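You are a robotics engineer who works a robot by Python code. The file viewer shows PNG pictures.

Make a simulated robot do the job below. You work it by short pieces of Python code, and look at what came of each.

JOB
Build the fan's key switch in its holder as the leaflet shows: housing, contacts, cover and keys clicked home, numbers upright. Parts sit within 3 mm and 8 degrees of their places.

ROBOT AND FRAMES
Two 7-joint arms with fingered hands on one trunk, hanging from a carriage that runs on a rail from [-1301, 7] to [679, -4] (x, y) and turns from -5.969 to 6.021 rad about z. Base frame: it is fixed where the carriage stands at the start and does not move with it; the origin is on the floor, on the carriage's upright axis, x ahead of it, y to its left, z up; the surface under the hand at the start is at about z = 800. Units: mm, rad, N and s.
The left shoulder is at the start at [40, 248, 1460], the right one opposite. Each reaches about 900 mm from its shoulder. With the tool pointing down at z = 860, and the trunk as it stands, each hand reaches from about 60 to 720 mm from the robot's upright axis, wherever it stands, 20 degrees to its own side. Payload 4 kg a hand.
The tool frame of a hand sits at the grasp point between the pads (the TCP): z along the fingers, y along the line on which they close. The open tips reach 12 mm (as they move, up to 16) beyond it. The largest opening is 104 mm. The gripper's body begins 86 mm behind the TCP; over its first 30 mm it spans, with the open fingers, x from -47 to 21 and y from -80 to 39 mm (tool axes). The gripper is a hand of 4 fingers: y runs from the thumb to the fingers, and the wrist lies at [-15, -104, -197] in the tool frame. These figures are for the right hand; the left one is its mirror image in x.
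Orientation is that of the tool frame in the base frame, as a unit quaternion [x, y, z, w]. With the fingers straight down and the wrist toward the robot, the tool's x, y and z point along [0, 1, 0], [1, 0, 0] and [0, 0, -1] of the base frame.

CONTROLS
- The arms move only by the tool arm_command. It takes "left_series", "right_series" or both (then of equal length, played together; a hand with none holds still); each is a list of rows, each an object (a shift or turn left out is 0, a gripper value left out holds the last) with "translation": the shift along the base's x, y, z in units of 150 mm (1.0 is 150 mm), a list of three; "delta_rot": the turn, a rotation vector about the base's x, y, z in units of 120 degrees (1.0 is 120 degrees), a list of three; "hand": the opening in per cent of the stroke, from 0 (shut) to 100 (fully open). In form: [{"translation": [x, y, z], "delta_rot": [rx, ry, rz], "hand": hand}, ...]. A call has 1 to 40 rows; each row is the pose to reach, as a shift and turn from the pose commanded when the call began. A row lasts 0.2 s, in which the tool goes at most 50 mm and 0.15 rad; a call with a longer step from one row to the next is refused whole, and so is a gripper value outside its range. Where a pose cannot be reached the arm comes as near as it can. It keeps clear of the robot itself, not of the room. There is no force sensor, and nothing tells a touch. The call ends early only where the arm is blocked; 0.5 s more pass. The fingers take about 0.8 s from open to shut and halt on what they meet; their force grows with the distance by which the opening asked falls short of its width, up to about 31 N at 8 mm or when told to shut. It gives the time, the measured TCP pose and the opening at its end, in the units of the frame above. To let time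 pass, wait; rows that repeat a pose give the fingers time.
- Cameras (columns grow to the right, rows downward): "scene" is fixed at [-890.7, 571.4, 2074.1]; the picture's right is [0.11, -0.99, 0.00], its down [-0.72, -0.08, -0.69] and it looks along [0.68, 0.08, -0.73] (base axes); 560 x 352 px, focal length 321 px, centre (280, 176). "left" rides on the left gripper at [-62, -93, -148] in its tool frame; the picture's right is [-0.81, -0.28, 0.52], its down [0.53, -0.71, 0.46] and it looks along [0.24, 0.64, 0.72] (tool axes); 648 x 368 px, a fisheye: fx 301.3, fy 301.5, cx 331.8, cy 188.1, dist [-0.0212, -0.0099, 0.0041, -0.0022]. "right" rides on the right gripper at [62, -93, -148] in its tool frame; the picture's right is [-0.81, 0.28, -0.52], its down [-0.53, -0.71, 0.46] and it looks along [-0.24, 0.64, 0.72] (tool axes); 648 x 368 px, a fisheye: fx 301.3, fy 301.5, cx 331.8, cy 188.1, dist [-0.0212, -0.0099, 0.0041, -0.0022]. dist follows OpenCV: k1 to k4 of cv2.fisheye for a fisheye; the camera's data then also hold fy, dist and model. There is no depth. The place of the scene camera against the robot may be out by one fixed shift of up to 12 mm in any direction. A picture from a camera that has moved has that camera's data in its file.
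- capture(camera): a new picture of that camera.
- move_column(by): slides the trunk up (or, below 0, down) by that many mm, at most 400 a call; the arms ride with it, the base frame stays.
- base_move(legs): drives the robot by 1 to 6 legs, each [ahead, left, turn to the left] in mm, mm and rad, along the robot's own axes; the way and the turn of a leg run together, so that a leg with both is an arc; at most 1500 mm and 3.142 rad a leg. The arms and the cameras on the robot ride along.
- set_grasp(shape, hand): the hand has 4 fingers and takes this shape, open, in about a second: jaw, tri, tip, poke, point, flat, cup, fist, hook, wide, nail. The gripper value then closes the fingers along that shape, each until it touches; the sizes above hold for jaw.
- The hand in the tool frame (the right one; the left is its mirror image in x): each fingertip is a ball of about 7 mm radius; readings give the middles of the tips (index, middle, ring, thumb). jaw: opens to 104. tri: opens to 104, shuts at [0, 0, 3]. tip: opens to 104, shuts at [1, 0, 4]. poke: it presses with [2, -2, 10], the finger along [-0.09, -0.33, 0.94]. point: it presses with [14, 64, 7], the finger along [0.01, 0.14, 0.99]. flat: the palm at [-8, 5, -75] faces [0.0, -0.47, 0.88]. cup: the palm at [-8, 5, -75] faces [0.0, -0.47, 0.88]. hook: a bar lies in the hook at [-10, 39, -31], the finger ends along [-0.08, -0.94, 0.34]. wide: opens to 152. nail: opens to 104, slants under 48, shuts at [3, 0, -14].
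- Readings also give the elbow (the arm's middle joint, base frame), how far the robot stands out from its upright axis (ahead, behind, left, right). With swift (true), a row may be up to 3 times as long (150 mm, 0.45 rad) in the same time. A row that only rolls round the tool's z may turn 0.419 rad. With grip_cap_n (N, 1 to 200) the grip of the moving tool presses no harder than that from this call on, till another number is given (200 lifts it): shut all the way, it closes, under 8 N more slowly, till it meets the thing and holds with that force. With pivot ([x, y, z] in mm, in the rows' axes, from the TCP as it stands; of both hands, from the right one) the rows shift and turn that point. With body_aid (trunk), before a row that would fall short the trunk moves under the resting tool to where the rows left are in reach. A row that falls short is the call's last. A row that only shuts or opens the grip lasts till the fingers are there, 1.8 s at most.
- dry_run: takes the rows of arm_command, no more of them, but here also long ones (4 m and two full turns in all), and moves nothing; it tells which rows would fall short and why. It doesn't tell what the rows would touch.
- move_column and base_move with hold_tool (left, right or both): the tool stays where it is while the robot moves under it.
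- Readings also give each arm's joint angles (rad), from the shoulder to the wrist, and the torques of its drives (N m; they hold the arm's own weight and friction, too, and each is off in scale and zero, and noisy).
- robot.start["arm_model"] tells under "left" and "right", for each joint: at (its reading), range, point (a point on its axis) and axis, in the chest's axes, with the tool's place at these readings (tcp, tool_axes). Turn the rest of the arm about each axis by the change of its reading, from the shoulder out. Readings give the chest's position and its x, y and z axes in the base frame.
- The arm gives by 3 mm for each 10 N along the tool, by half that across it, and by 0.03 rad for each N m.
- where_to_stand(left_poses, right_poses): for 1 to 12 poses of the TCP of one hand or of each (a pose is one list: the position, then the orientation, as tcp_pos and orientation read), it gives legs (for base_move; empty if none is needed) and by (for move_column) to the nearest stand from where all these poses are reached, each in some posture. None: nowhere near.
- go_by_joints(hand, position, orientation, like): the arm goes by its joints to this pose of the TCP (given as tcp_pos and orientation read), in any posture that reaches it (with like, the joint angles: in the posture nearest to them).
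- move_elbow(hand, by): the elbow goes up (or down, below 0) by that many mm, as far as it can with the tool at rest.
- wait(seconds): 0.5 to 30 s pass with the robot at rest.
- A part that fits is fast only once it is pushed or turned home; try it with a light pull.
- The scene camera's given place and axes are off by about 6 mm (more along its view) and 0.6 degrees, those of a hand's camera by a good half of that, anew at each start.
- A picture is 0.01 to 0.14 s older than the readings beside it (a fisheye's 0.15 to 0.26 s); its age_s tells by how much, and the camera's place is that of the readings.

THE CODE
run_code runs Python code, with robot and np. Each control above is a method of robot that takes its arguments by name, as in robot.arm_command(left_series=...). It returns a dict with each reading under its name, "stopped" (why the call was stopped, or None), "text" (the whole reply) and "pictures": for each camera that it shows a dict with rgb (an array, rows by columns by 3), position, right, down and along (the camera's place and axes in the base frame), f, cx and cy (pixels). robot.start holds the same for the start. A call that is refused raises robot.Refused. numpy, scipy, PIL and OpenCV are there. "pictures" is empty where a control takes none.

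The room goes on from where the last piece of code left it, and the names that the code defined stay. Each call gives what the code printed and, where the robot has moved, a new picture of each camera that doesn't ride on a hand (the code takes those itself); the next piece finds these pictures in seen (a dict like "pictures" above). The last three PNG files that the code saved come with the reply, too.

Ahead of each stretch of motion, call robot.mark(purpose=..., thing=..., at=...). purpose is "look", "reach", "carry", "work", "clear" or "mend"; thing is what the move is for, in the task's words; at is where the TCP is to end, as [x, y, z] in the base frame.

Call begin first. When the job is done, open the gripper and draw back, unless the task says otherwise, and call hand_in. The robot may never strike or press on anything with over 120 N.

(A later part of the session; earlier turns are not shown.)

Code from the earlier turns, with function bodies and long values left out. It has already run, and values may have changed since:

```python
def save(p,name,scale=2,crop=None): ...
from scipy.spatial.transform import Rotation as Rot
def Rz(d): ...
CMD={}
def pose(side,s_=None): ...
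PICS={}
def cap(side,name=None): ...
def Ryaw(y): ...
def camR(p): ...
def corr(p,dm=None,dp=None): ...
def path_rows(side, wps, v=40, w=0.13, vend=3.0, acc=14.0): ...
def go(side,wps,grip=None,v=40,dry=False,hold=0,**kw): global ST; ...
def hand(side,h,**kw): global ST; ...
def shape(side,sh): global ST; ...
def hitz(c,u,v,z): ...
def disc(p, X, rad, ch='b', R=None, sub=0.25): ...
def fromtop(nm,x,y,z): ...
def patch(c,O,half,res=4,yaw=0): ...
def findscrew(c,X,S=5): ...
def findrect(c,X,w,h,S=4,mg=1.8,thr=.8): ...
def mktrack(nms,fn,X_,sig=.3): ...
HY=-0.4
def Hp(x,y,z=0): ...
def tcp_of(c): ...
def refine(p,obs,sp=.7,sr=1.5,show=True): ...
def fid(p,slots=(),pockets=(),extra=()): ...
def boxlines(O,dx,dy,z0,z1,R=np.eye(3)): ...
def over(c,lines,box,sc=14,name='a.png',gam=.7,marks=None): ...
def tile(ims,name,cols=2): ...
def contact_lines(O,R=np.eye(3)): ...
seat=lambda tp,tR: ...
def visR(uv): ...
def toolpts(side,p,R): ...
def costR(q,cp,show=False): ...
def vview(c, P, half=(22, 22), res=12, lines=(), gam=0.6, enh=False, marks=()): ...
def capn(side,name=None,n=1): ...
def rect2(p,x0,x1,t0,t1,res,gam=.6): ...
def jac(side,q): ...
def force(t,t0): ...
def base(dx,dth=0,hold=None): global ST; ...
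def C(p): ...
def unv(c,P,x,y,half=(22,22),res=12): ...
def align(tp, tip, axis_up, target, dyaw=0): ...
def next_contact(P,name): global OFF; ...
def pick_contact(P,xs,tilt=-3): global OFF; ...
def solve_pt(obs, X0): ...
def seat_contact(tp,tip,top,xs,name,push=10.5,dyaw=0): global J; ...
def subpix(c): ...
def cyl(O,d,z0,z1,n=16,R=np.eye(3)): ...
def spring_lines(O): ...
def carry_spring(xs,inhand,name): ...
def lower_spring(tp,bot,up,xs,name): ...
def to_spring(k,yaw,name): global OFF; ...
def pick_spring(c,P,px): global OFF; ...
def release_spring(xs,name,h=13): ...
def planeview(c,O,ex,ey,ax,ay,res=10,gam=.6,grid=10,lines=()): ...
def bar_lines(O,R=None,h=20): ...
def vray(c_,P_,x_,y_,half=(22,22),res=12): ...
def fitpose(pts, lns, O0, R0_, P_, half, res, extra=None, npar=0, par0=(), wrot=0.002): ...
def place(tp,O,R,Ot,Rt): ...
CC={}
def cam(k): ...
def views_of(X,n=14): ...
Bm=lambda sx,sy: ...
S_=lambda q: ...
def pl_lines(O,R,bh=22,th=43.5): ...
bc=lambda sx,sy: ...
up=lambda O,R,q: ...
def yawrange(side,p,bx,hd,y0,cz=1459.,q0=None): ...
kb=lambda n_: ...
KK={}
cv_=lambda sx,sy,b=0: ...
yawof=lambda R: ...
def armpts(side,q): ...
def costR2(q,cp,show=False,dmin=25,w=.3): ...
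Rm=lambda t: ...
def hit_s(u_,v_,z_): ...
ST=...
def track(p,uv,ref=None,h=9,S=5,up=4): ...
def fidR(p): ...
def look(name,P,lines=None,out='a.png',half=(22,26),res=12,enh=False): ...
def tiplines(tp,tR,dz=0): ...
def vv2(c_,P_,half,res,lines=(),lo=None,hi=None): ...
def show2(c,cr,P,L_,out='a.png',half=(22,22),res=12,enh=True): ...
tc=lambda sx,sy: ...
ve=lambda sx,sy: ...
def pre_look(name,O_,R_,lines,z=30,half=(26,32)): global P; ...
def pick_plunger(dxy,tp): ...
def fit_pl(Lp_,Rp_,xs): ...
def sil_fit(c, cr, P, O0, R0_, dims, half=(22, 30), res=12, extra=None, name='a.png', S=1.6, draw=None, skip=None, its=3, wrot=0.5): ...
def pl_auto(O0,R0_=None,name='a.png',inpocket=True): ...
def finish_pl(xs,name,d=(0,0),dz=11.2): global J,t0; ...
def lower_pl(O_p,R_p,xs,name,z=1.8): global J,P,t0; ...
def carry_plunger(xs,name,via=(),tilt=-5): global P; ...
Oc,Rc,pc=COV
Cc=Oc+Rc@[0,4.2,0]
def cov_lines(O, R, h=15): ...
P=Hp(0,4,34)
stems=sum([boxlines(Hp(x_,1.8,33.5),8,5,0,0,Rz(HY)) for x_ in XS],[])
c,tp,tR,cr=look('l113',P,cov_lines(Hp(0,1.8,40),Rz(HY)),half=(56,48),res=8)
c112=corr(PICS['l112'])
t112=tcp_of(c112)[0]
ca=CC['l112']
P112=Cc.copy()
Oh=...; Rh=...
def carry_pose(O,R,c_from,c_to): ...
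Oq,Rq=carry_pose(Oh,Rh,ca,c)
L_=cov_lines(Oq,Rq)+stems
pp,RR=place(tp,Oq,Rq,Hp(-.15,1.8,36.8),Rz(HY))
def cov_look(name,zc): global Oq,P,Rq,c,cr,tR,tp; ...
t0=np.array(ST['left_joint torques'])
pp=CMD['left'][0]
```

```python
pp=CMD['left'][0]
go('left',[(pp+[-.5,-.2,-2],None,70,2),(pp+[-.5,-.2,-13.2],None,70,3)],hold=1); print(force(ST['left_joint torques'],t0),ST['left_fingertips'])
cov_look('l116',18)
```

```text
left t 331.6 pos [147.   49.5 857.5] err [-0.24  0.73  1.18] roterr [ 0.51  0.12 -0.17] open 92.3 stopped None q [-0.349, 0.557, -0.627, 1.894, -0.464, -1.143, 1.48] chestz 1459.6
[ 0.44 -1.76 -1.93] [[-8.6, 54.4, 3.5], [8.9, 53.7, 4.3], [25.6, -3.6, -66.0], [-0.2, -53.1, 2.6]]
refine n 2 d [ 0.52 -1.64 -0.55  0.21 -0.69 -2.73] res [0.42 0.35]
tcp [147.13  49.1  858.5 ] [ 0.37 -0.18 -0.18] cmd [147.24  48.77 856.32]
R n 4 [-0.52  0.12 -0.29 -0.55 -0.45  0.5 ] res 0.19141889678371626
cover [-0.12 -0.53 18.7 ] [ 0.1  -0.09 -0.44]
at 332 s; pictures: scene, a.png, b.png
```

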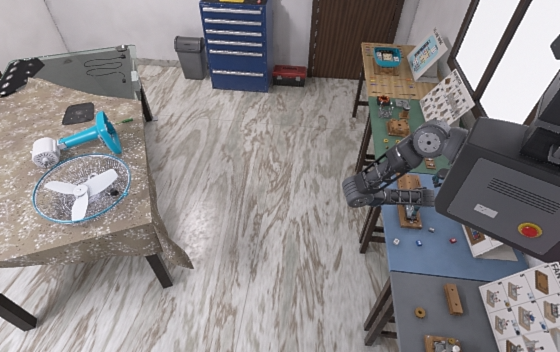

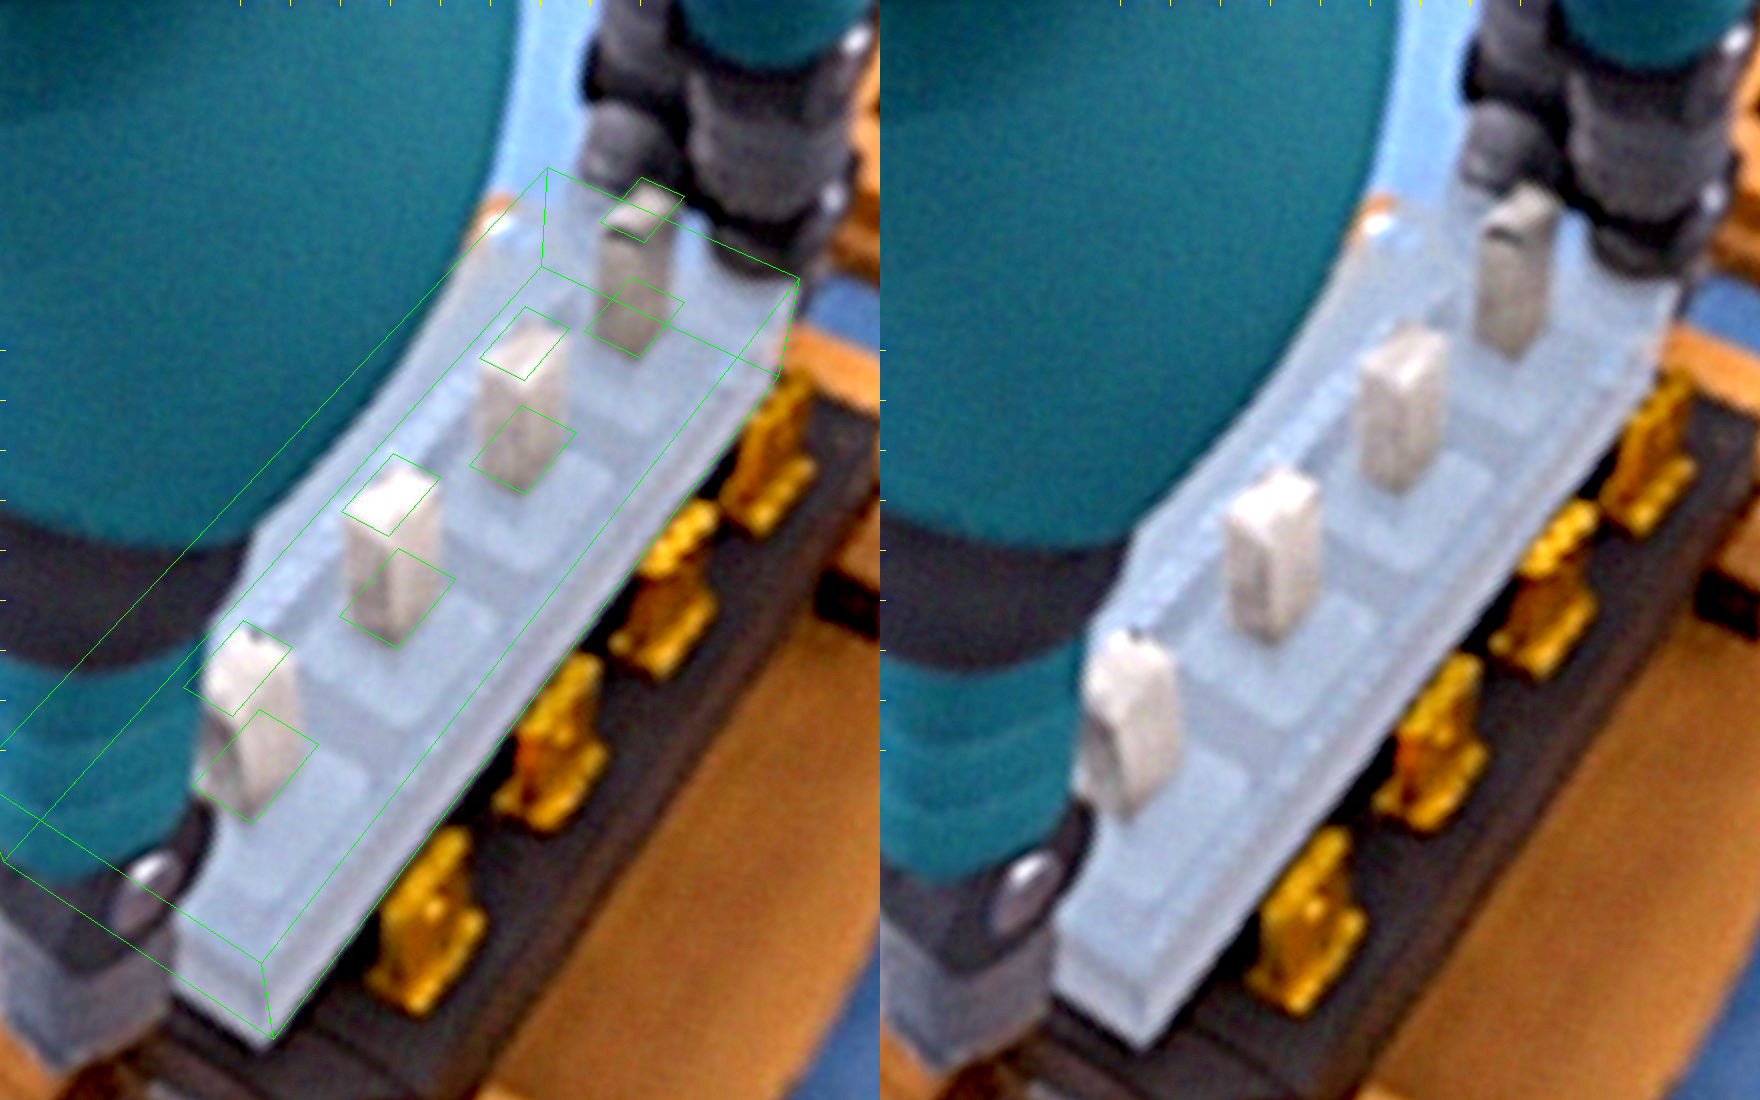

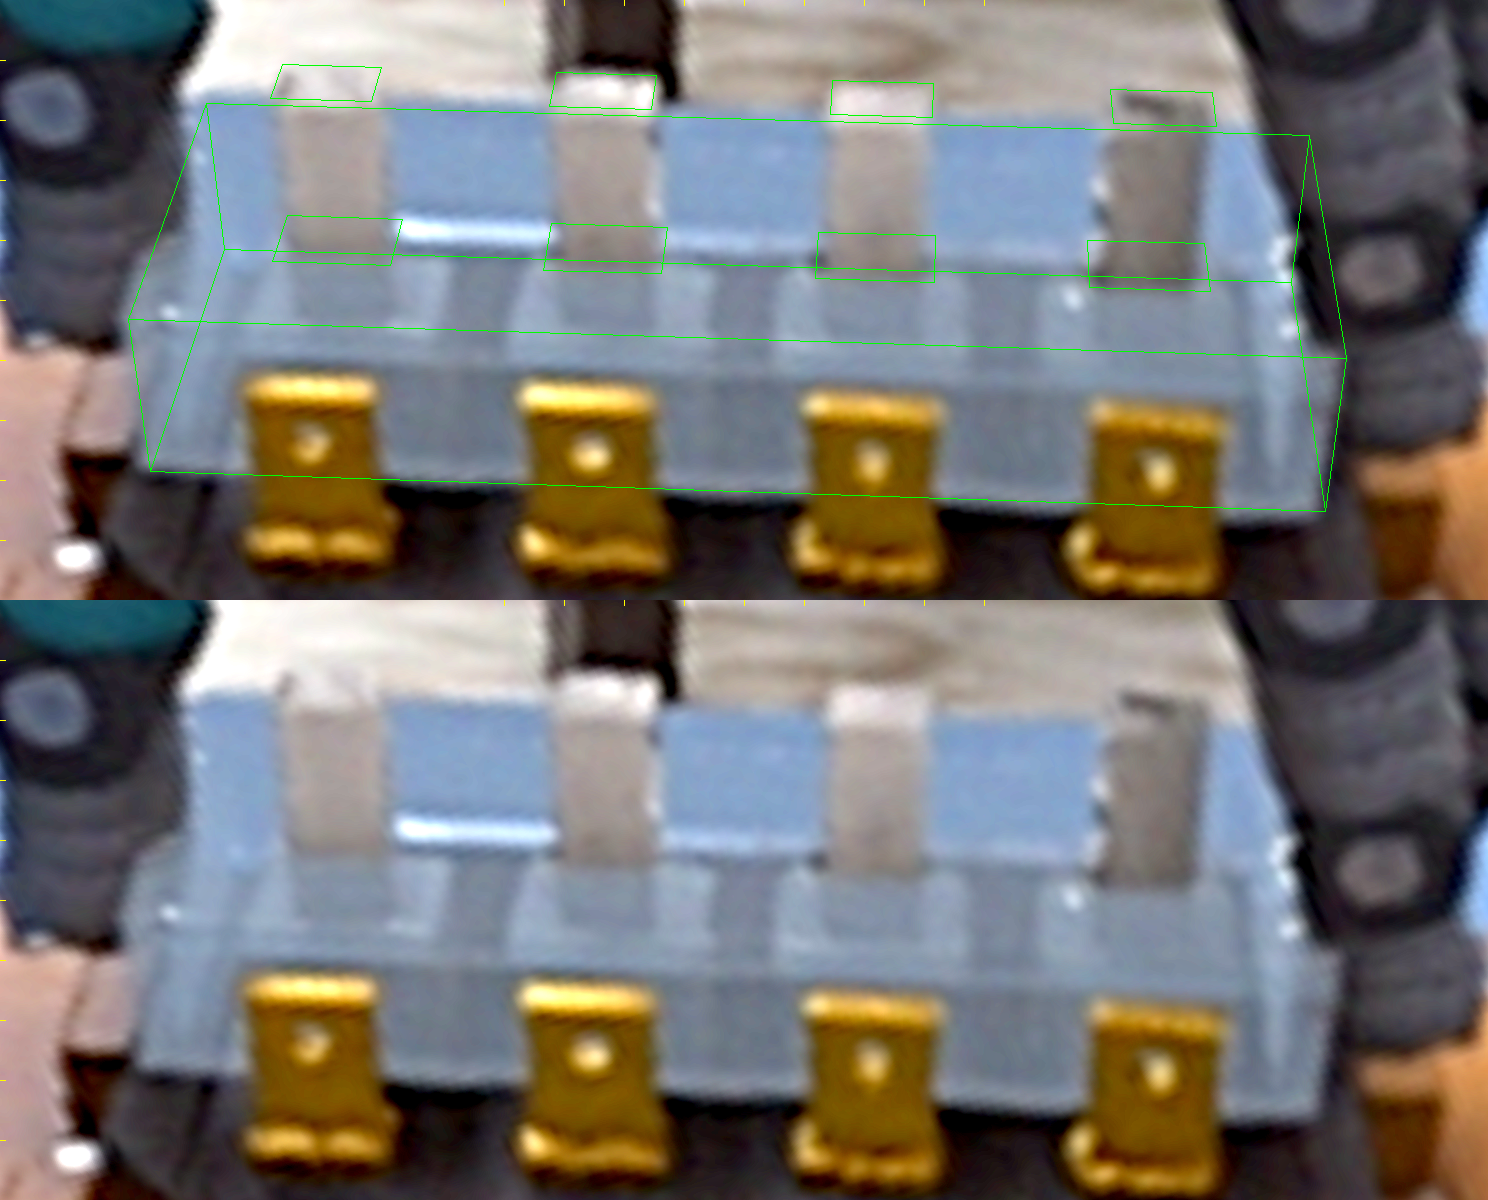

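```python
def defl(q):
    Jq=jac('left',q)[:3]; out=[]
    for K in ([1,1,1,1,1,1,1],[1,1,1,1,.3,.3,.3]):
        Cm=Jq@np.diag(1/np.array(K,float))@Jq.T; out.append((Cm[:,2]/Cm[2,2]).round(2))
    return out
print(defl([0.614,1.148,-1.653,1.803,1.03,-0.075,-0.283]),defl([-0.1,1.0,-0.77,1.75,1.25,-0.45,-0.8]),defl(ST['left_joint angles']))
```

```text
[array([ 0.74, -1.18,  1.  ]), array([ 0.71, -1.23,  1.  ])] [array([ 0.96, -1.05,  1.  ]), array([ 0.95, -1.11,  1.  ])] [array([ 0.99, -0.82,  1.  ]), array([ 1.06, -0.77,  1.  ])]
at 332 s; pictures: none, as the robot has not moved
```

```python
pp=CMD['left'][0]; s0=pp+[0,.2,-2.2]
robot.mark(purpose='work',thing='cover',at=[147,49.5,855])
go('left',[(s0,None,70,2),(s0+11*np.array([-.33,.15,-1]),None,70,2)],hold=2,grip_cap_n=16); print(force(ST['left_joint torques'],t0),ST['left_fingertips'])
cov_look('l117',16)
```

```text
left t 333.5 pos [147.1  48.9 852.3] err [ 3.49 -1.72  9.18] roterr [ 0.02 -0.53 -0.41] open 89.8 stopped None q [-0.344, 0.559, -0.641, 1.871, -0.483, -1.124, 1.506] chestz 1460.5
[  0.69  -1.32 -21.94] [[-8.6, 53.0, 4.2], [8.8, 53.4, 4.1], [25.6, -3.6, -66.0], [-0.2, -53.1, 2.6]]
refine n 2 d [ 0.15 -1.7   0.83  0.32 -0.7  -1.44] res [0.16 0.19]
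tcp [148.08  48.86 852.56] [-0.04 -0.71 -0.23] cmd [143.61  50.62 843.12]
R n 4 [-0.1   0.21  0.3  -0.31  0.09  0.16] res 0.15194982572052854
cover [ 0.8  -0.75 12.8 ] [-0.3  -0.62 -0.49]
at 334 s; pictures: scene, a.png, b.png
```

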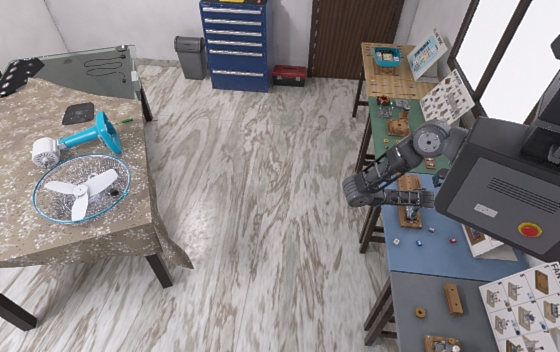

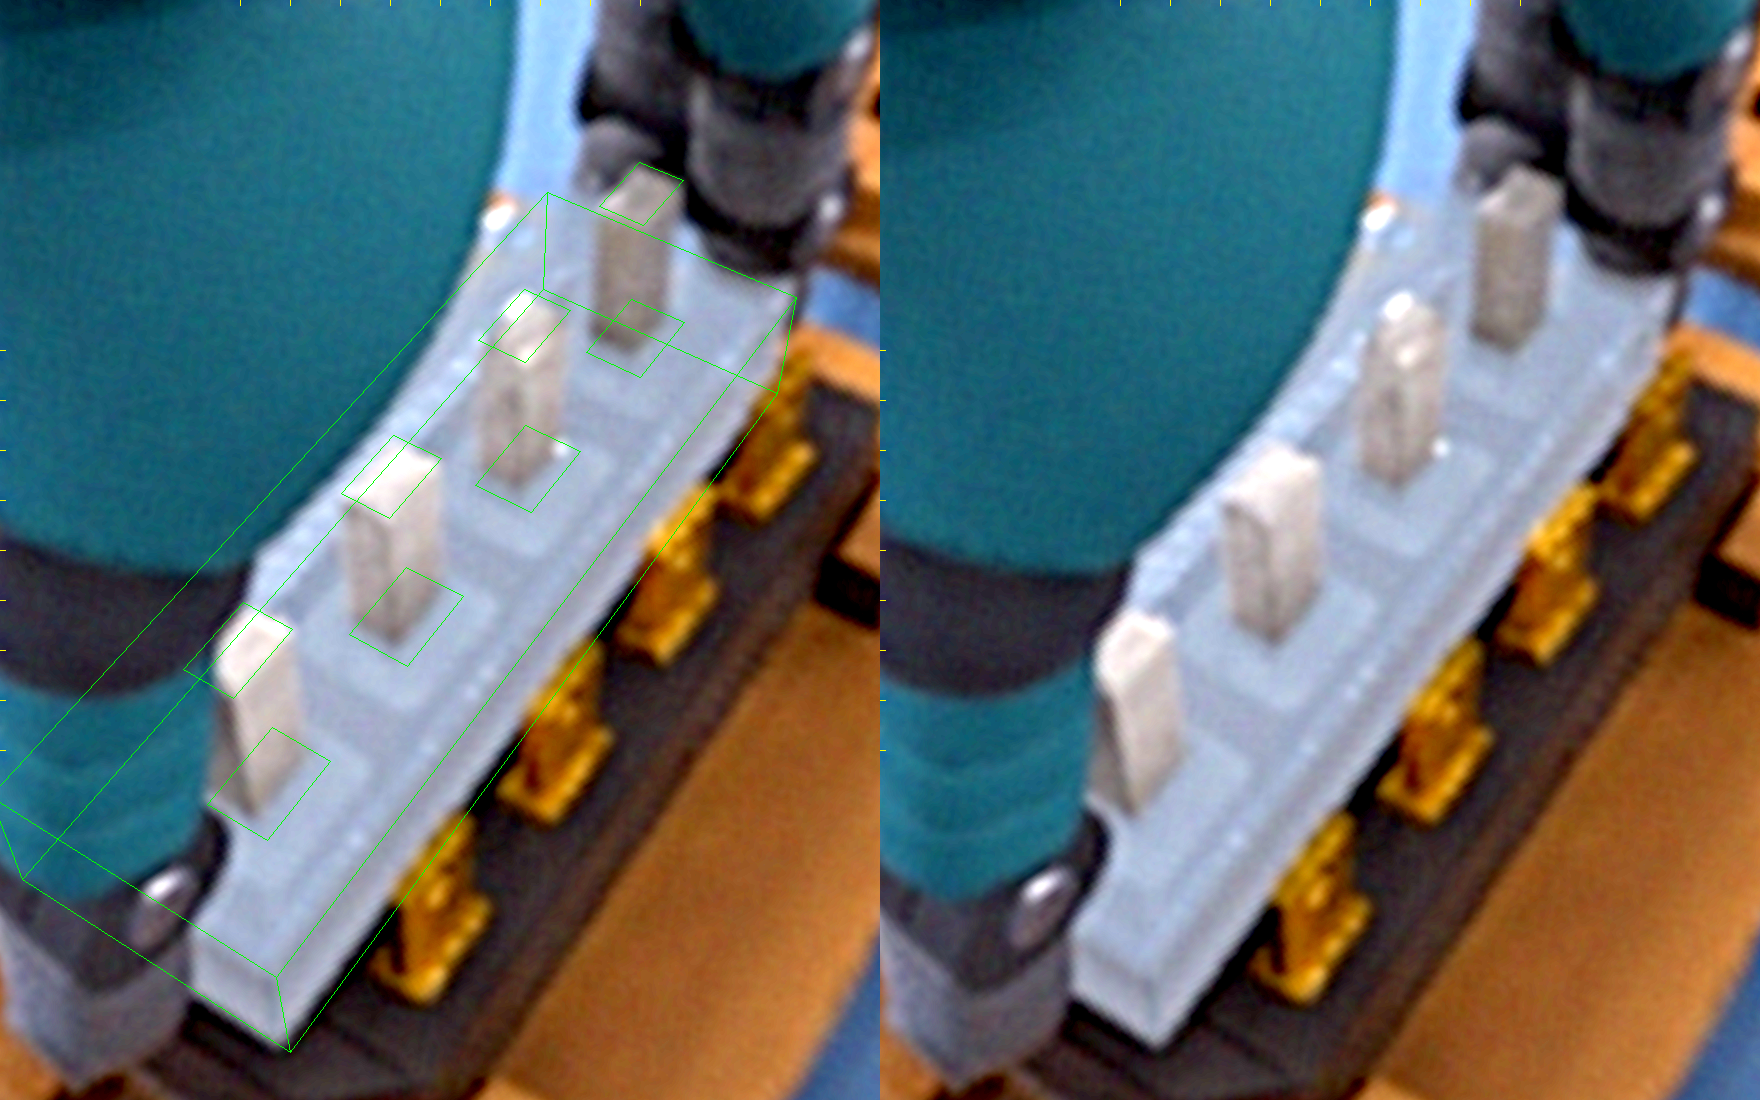

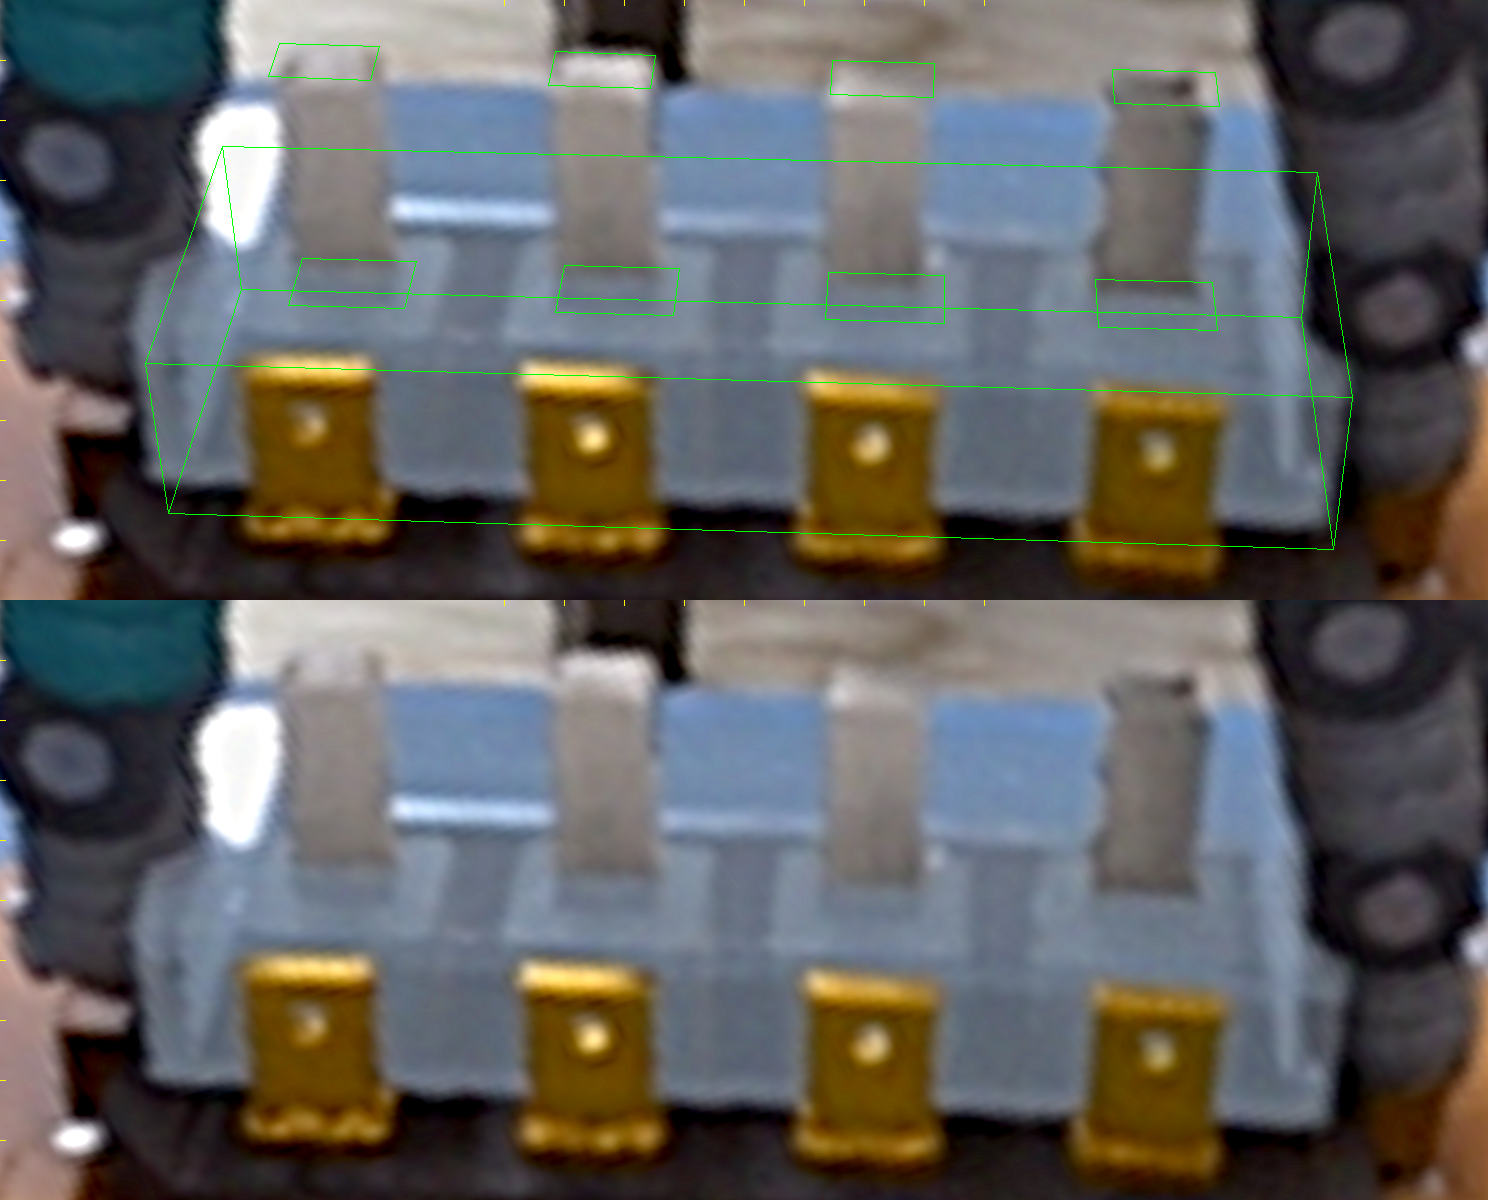

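```python
sN=np.array([147.0,49.0,851.8])
go('left',[(sN,None,70,4)],hold=1); print(force(ST['left_joint torques'],t0))
go('left',[(sN+[0,0,.1],None,70,.05),(sN+[0,0,6],None,70,1.5)],hold=3,grip_cap_n=2); print(force(ST['left_joint torques'],t0),ST['left_fingertips'])
P=Hp(0,4,10); c,tp,tR,cr=look('l118',P,None)
L_=cov_lines(Hp(0,1.8,15.8),Rz(HY),15.8)+stems
tile([vv2(c,P,(44,55),10,L_),vv2(c,P,(44,55),10)],'a.png'); tile([vv2(cr,P,(62,25),12,L_),vv2(CC['l117r'],P,(62,25),12,L_)],'b.png',1)
```

```text
left t 334.4 pos [148.3  49.6 854.2] err [1.3 0.6 2.4] roterr [ 0.35 -0.2  -0.25] open 90.7 stopped None q [-0.344, 0.56, -0.635, 1.881, -0.471, -1.134, 1.494] chestz 1460.2
[ 0.12 -0.41 -5.69]
left t 336.5 pos [148.4  50.5 857.8] err [1.4 1.5 0. ] roterr [ 0.35  0.12 -0.25] open 91.8 stopped None q [-0.347, 0.565, -0.632, 1.894, -0.459, -1.143, 1.484] chestz 1460.8
[-1.01 -1.1   2.81] [[-8.3, 54.9, 3.6], [8.4, 55.8, 4.3], [25.0, -5.8, -60.9], [-0.7, -53.2, 3.1]]
refine n 2 d [ 1.46 -1.07 -0.41 -0.02 -0.01 -2.26] res [0.27 0.3 ]
tcp [147.01  50.09 857.28] [ 0.33  0.03 -0.17] cmd [147.   49.  857.8]
R n 4 [-0.18  0.29 -0.35 -0.55 -0.33  0.4 ] res 0.21652676811845595
at 337 s; pictures: scene, a.png, b.png
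```

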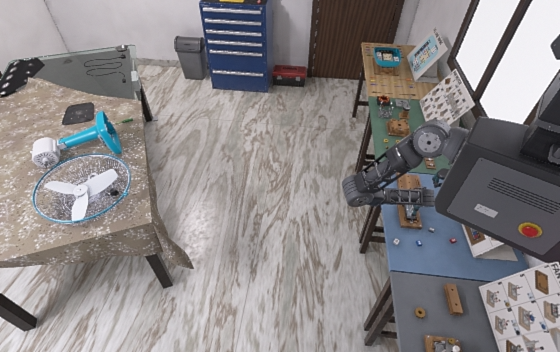

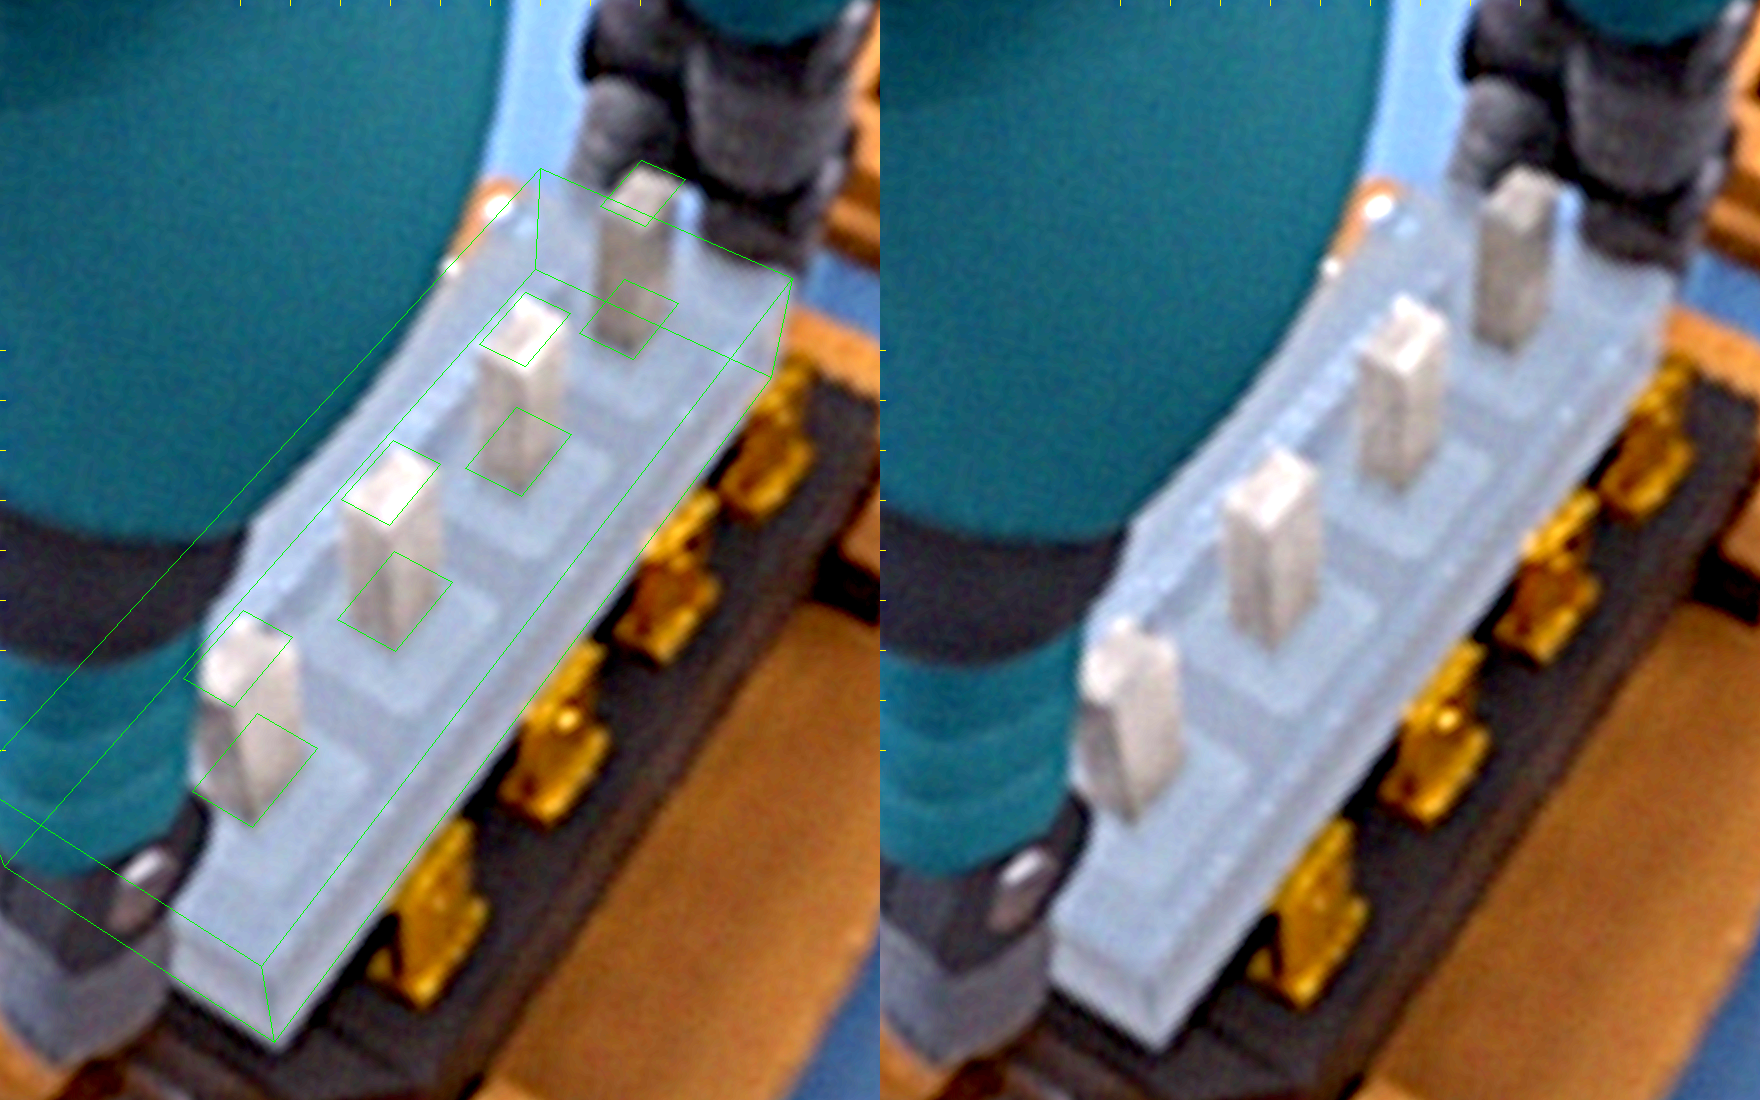

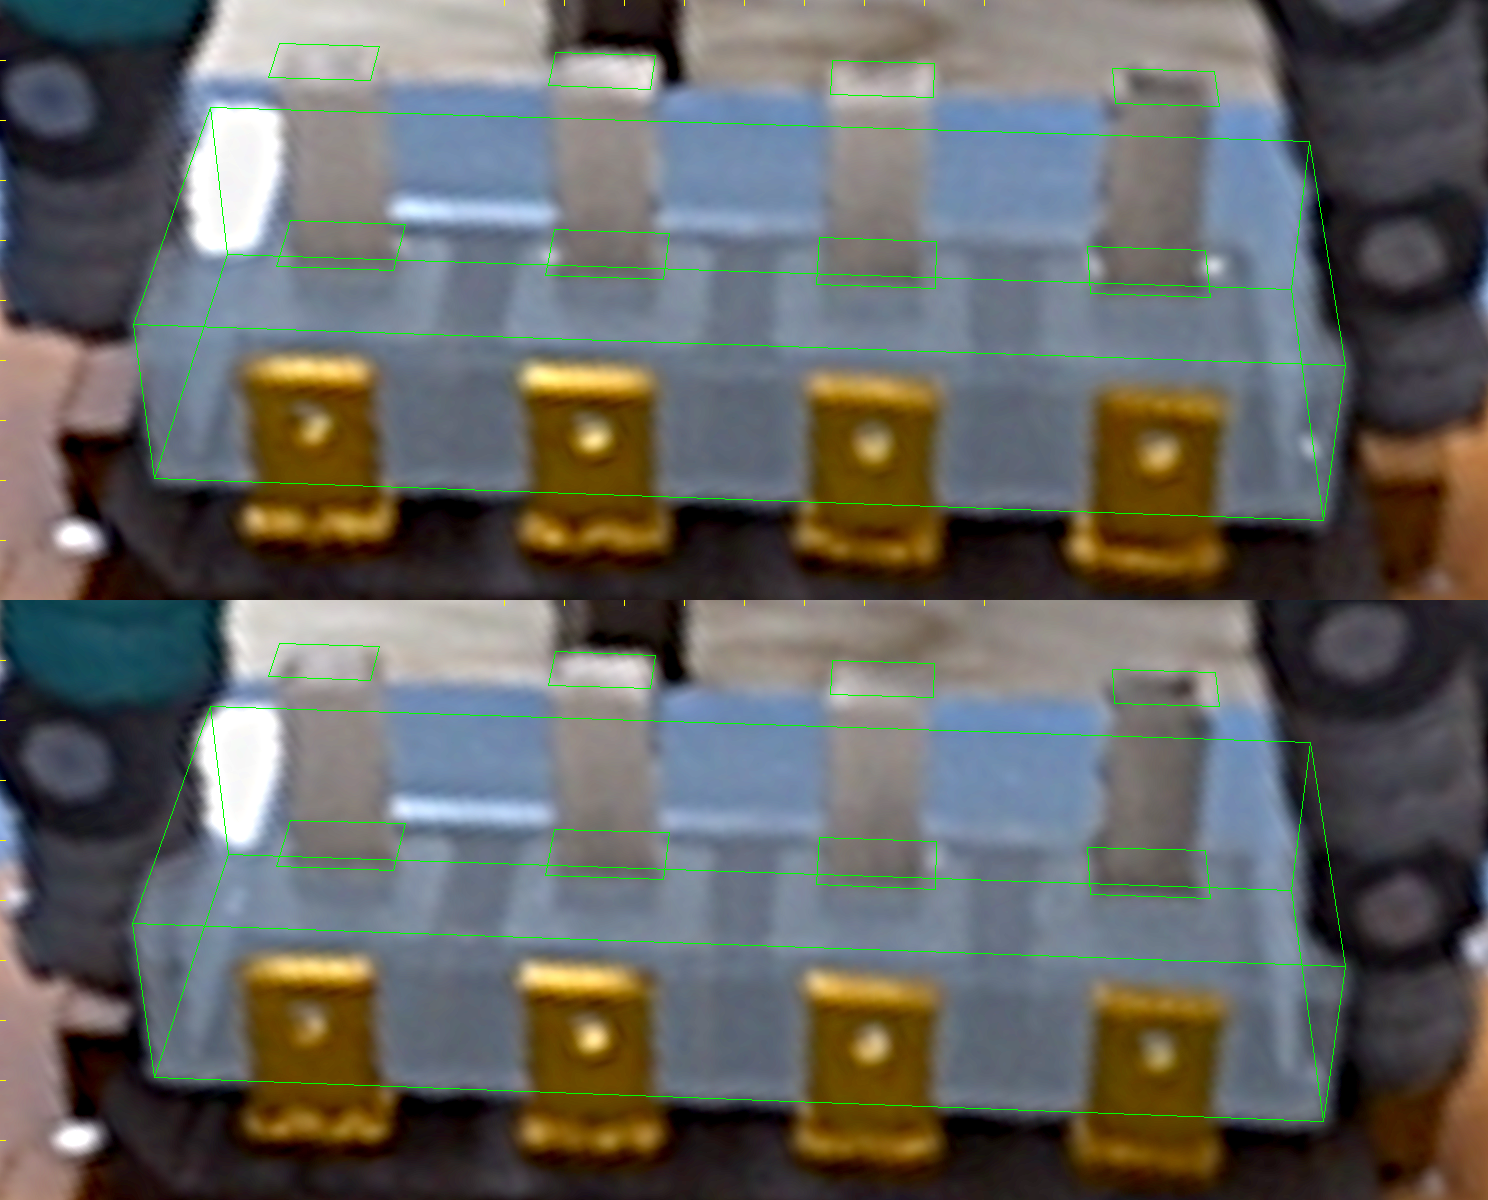

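```python
def keyview(k_,i_,res=16):
    O,R=KK[i_][0],KK[i_][1]; return planeview(cam(k_),[O[0],O[1],812.2],-R[:,0],R[:,1],(-14,14),(-16,16),res,grid=100,gam=.8)
tile([keyview(k_,i_) for k_,i_ in [('l8',3),('l6',3),('l105',3),('l86',1),('r83',1),('l91',1),('l82r',2),('l98',2),('l91',0),('l57a',0),('l98',0),('l81',0)]],'a.png',4)
```

```text
at 337 s; pictures: a.png
```

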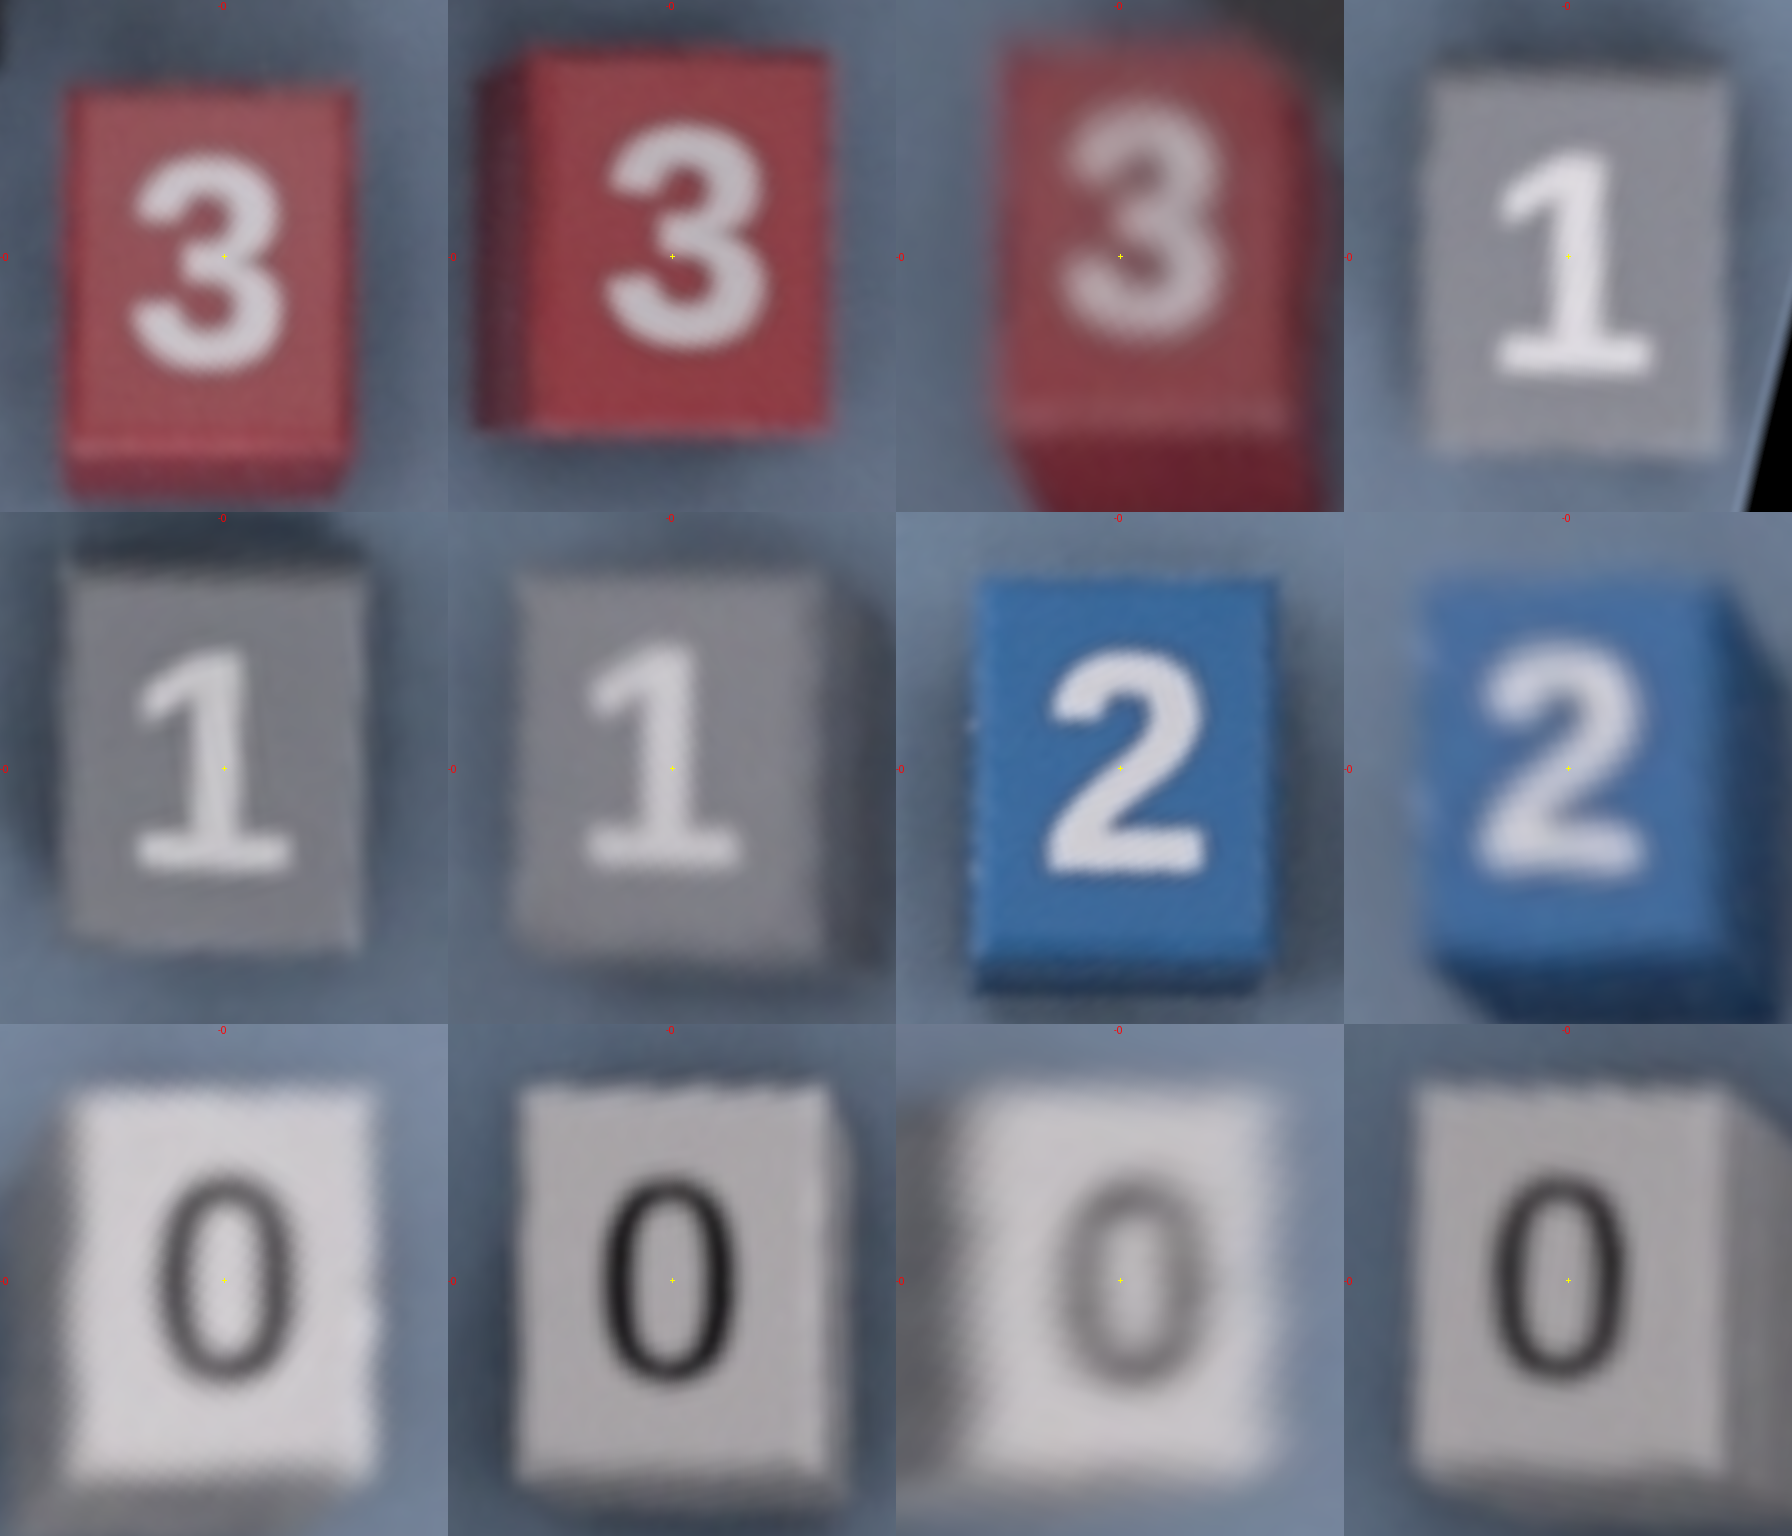

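```python
pp=CMD['left'][0]
robot.mark(purpose='clear',thing='cover',at=(pp+[0,0,38]).tolist())
hand('left',100,grip_cap_n=3)
KO0=KK[0][0]; ky=yawof(KK[0][1])+180; print(ky)
robot.mark(purpose='reach',thing='white key 0',at=[KO0[0],KO0[1],813.])
go('left',[(pp+[0,0,38],None,100,15),((110,70,900),Ryaw(-8)),(C([KO0[0]+8,KO0[1]-3,875]),Ryaw(ky-90+2)),(C([KO0[0],KO0[1],850]),Ryaw(ky-90),None,20)])
shape('left','tip')
go('left',[(C([KO0[0],KO0[1],834]),None,38,8)],hold=3)
def key_lines(O,R): return boxlines(O,18,23,-12,0,R)
def key_pre(name,O,R):
    global P,c,tp,tR; P=np.array(O)
    p=cap('left',name); c=fid(p); CC[name]=c; tp,tR=tcp_of(c); print('tcp',tp,'read',pose('left')[0],'cmd',CMD['left'][0],ST['left_fingertips'])
    tile([vv2(c,P,(26,26),12,key_lines(O,R)+tiplines(tp,tR)),vv2(c,P,(26,26),12)],'a.png'); save(p,'b.png',1.5)
key_pre('l119',KO0,Rz(ky))
cr=fidR(cap('right','l119r')); CC['l119r']=cr; vv2(cr,Hp(0,4,14),(62,30),12,cov_lines(Hp(0,1.8,15.8),Rz(HY),15.8)+stems).save('c.png')
```

```text
left t 337.5 pos [147.1  49.6 859.4] err [0.1 0.6 1.6] roterr [ 0.35 -0.04 -0.25] open 101.5 stopped None q [-0.349, 0.565, -0.63, 1.899, -0.461, -1.147, 1.485] chestz 1460.8
[[-9.2, 59.1, 3.5], [8.1, 60.0, 2.4], [25.2, -7.3, -57.3], [-1.1, -59.6, 1.7]]
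55.94266919662482
left t 340.0 pos [-17.  124.6 850.8] err [ 0.76 -0.09  1.4 ] roterr [0.2  0.11 0.11] open 101.1 stopped None q [-0.696, 0.874, -0.778, 2.021, -0.853, -0.784, 1.573] chestz 1460.0
left t 340.9 pos [-16.4 125.8 849.8] err [1.36 1.11 0.4 ] roterr [0.2  0.11 0.11] open 102.8 stopped None q [-0.696, 0.874, -0.778, 2.019, -0.853, -0.784, 1.574] chestz 1459.9
[[-1.6, 58.6, 2.7], [8.8, -3.6, -41.9], [24.5, -6.8, -55.7], [-1.1, -59.6, 1.7]]
left t 342.5 pos [-17.3 124.2 833.8] err [ 0.46 -0.49  0.4 ] roterr [0.2  0.11 0.11] open 39.9 stopped None q [-0.679, 0.84, -0.78, 1.96, -0.876, -0.754, 1.588] chestz 1459.9
refine n 1 d [ 0.95 -0.49 -0.17  0.67  1.06  0.33] res [0.1]
tcp [-17.63 126.28 834.66] read [-17.3 124.2 833.8] cmd [-17.76 124.69 833.4 ] [[-0.2, 26.7, 3.9], [7.3, -4.1, -46.0], [25.6, -8.0, -55.0], [0.8, -27.7, 2.9]]
R n 6 [-0.36  0.03 -0.2  -0.61 -0.47  0.76] res 0.3142887963979746
at 343 s; pictures: scene, a.png, b.png, c.png
```

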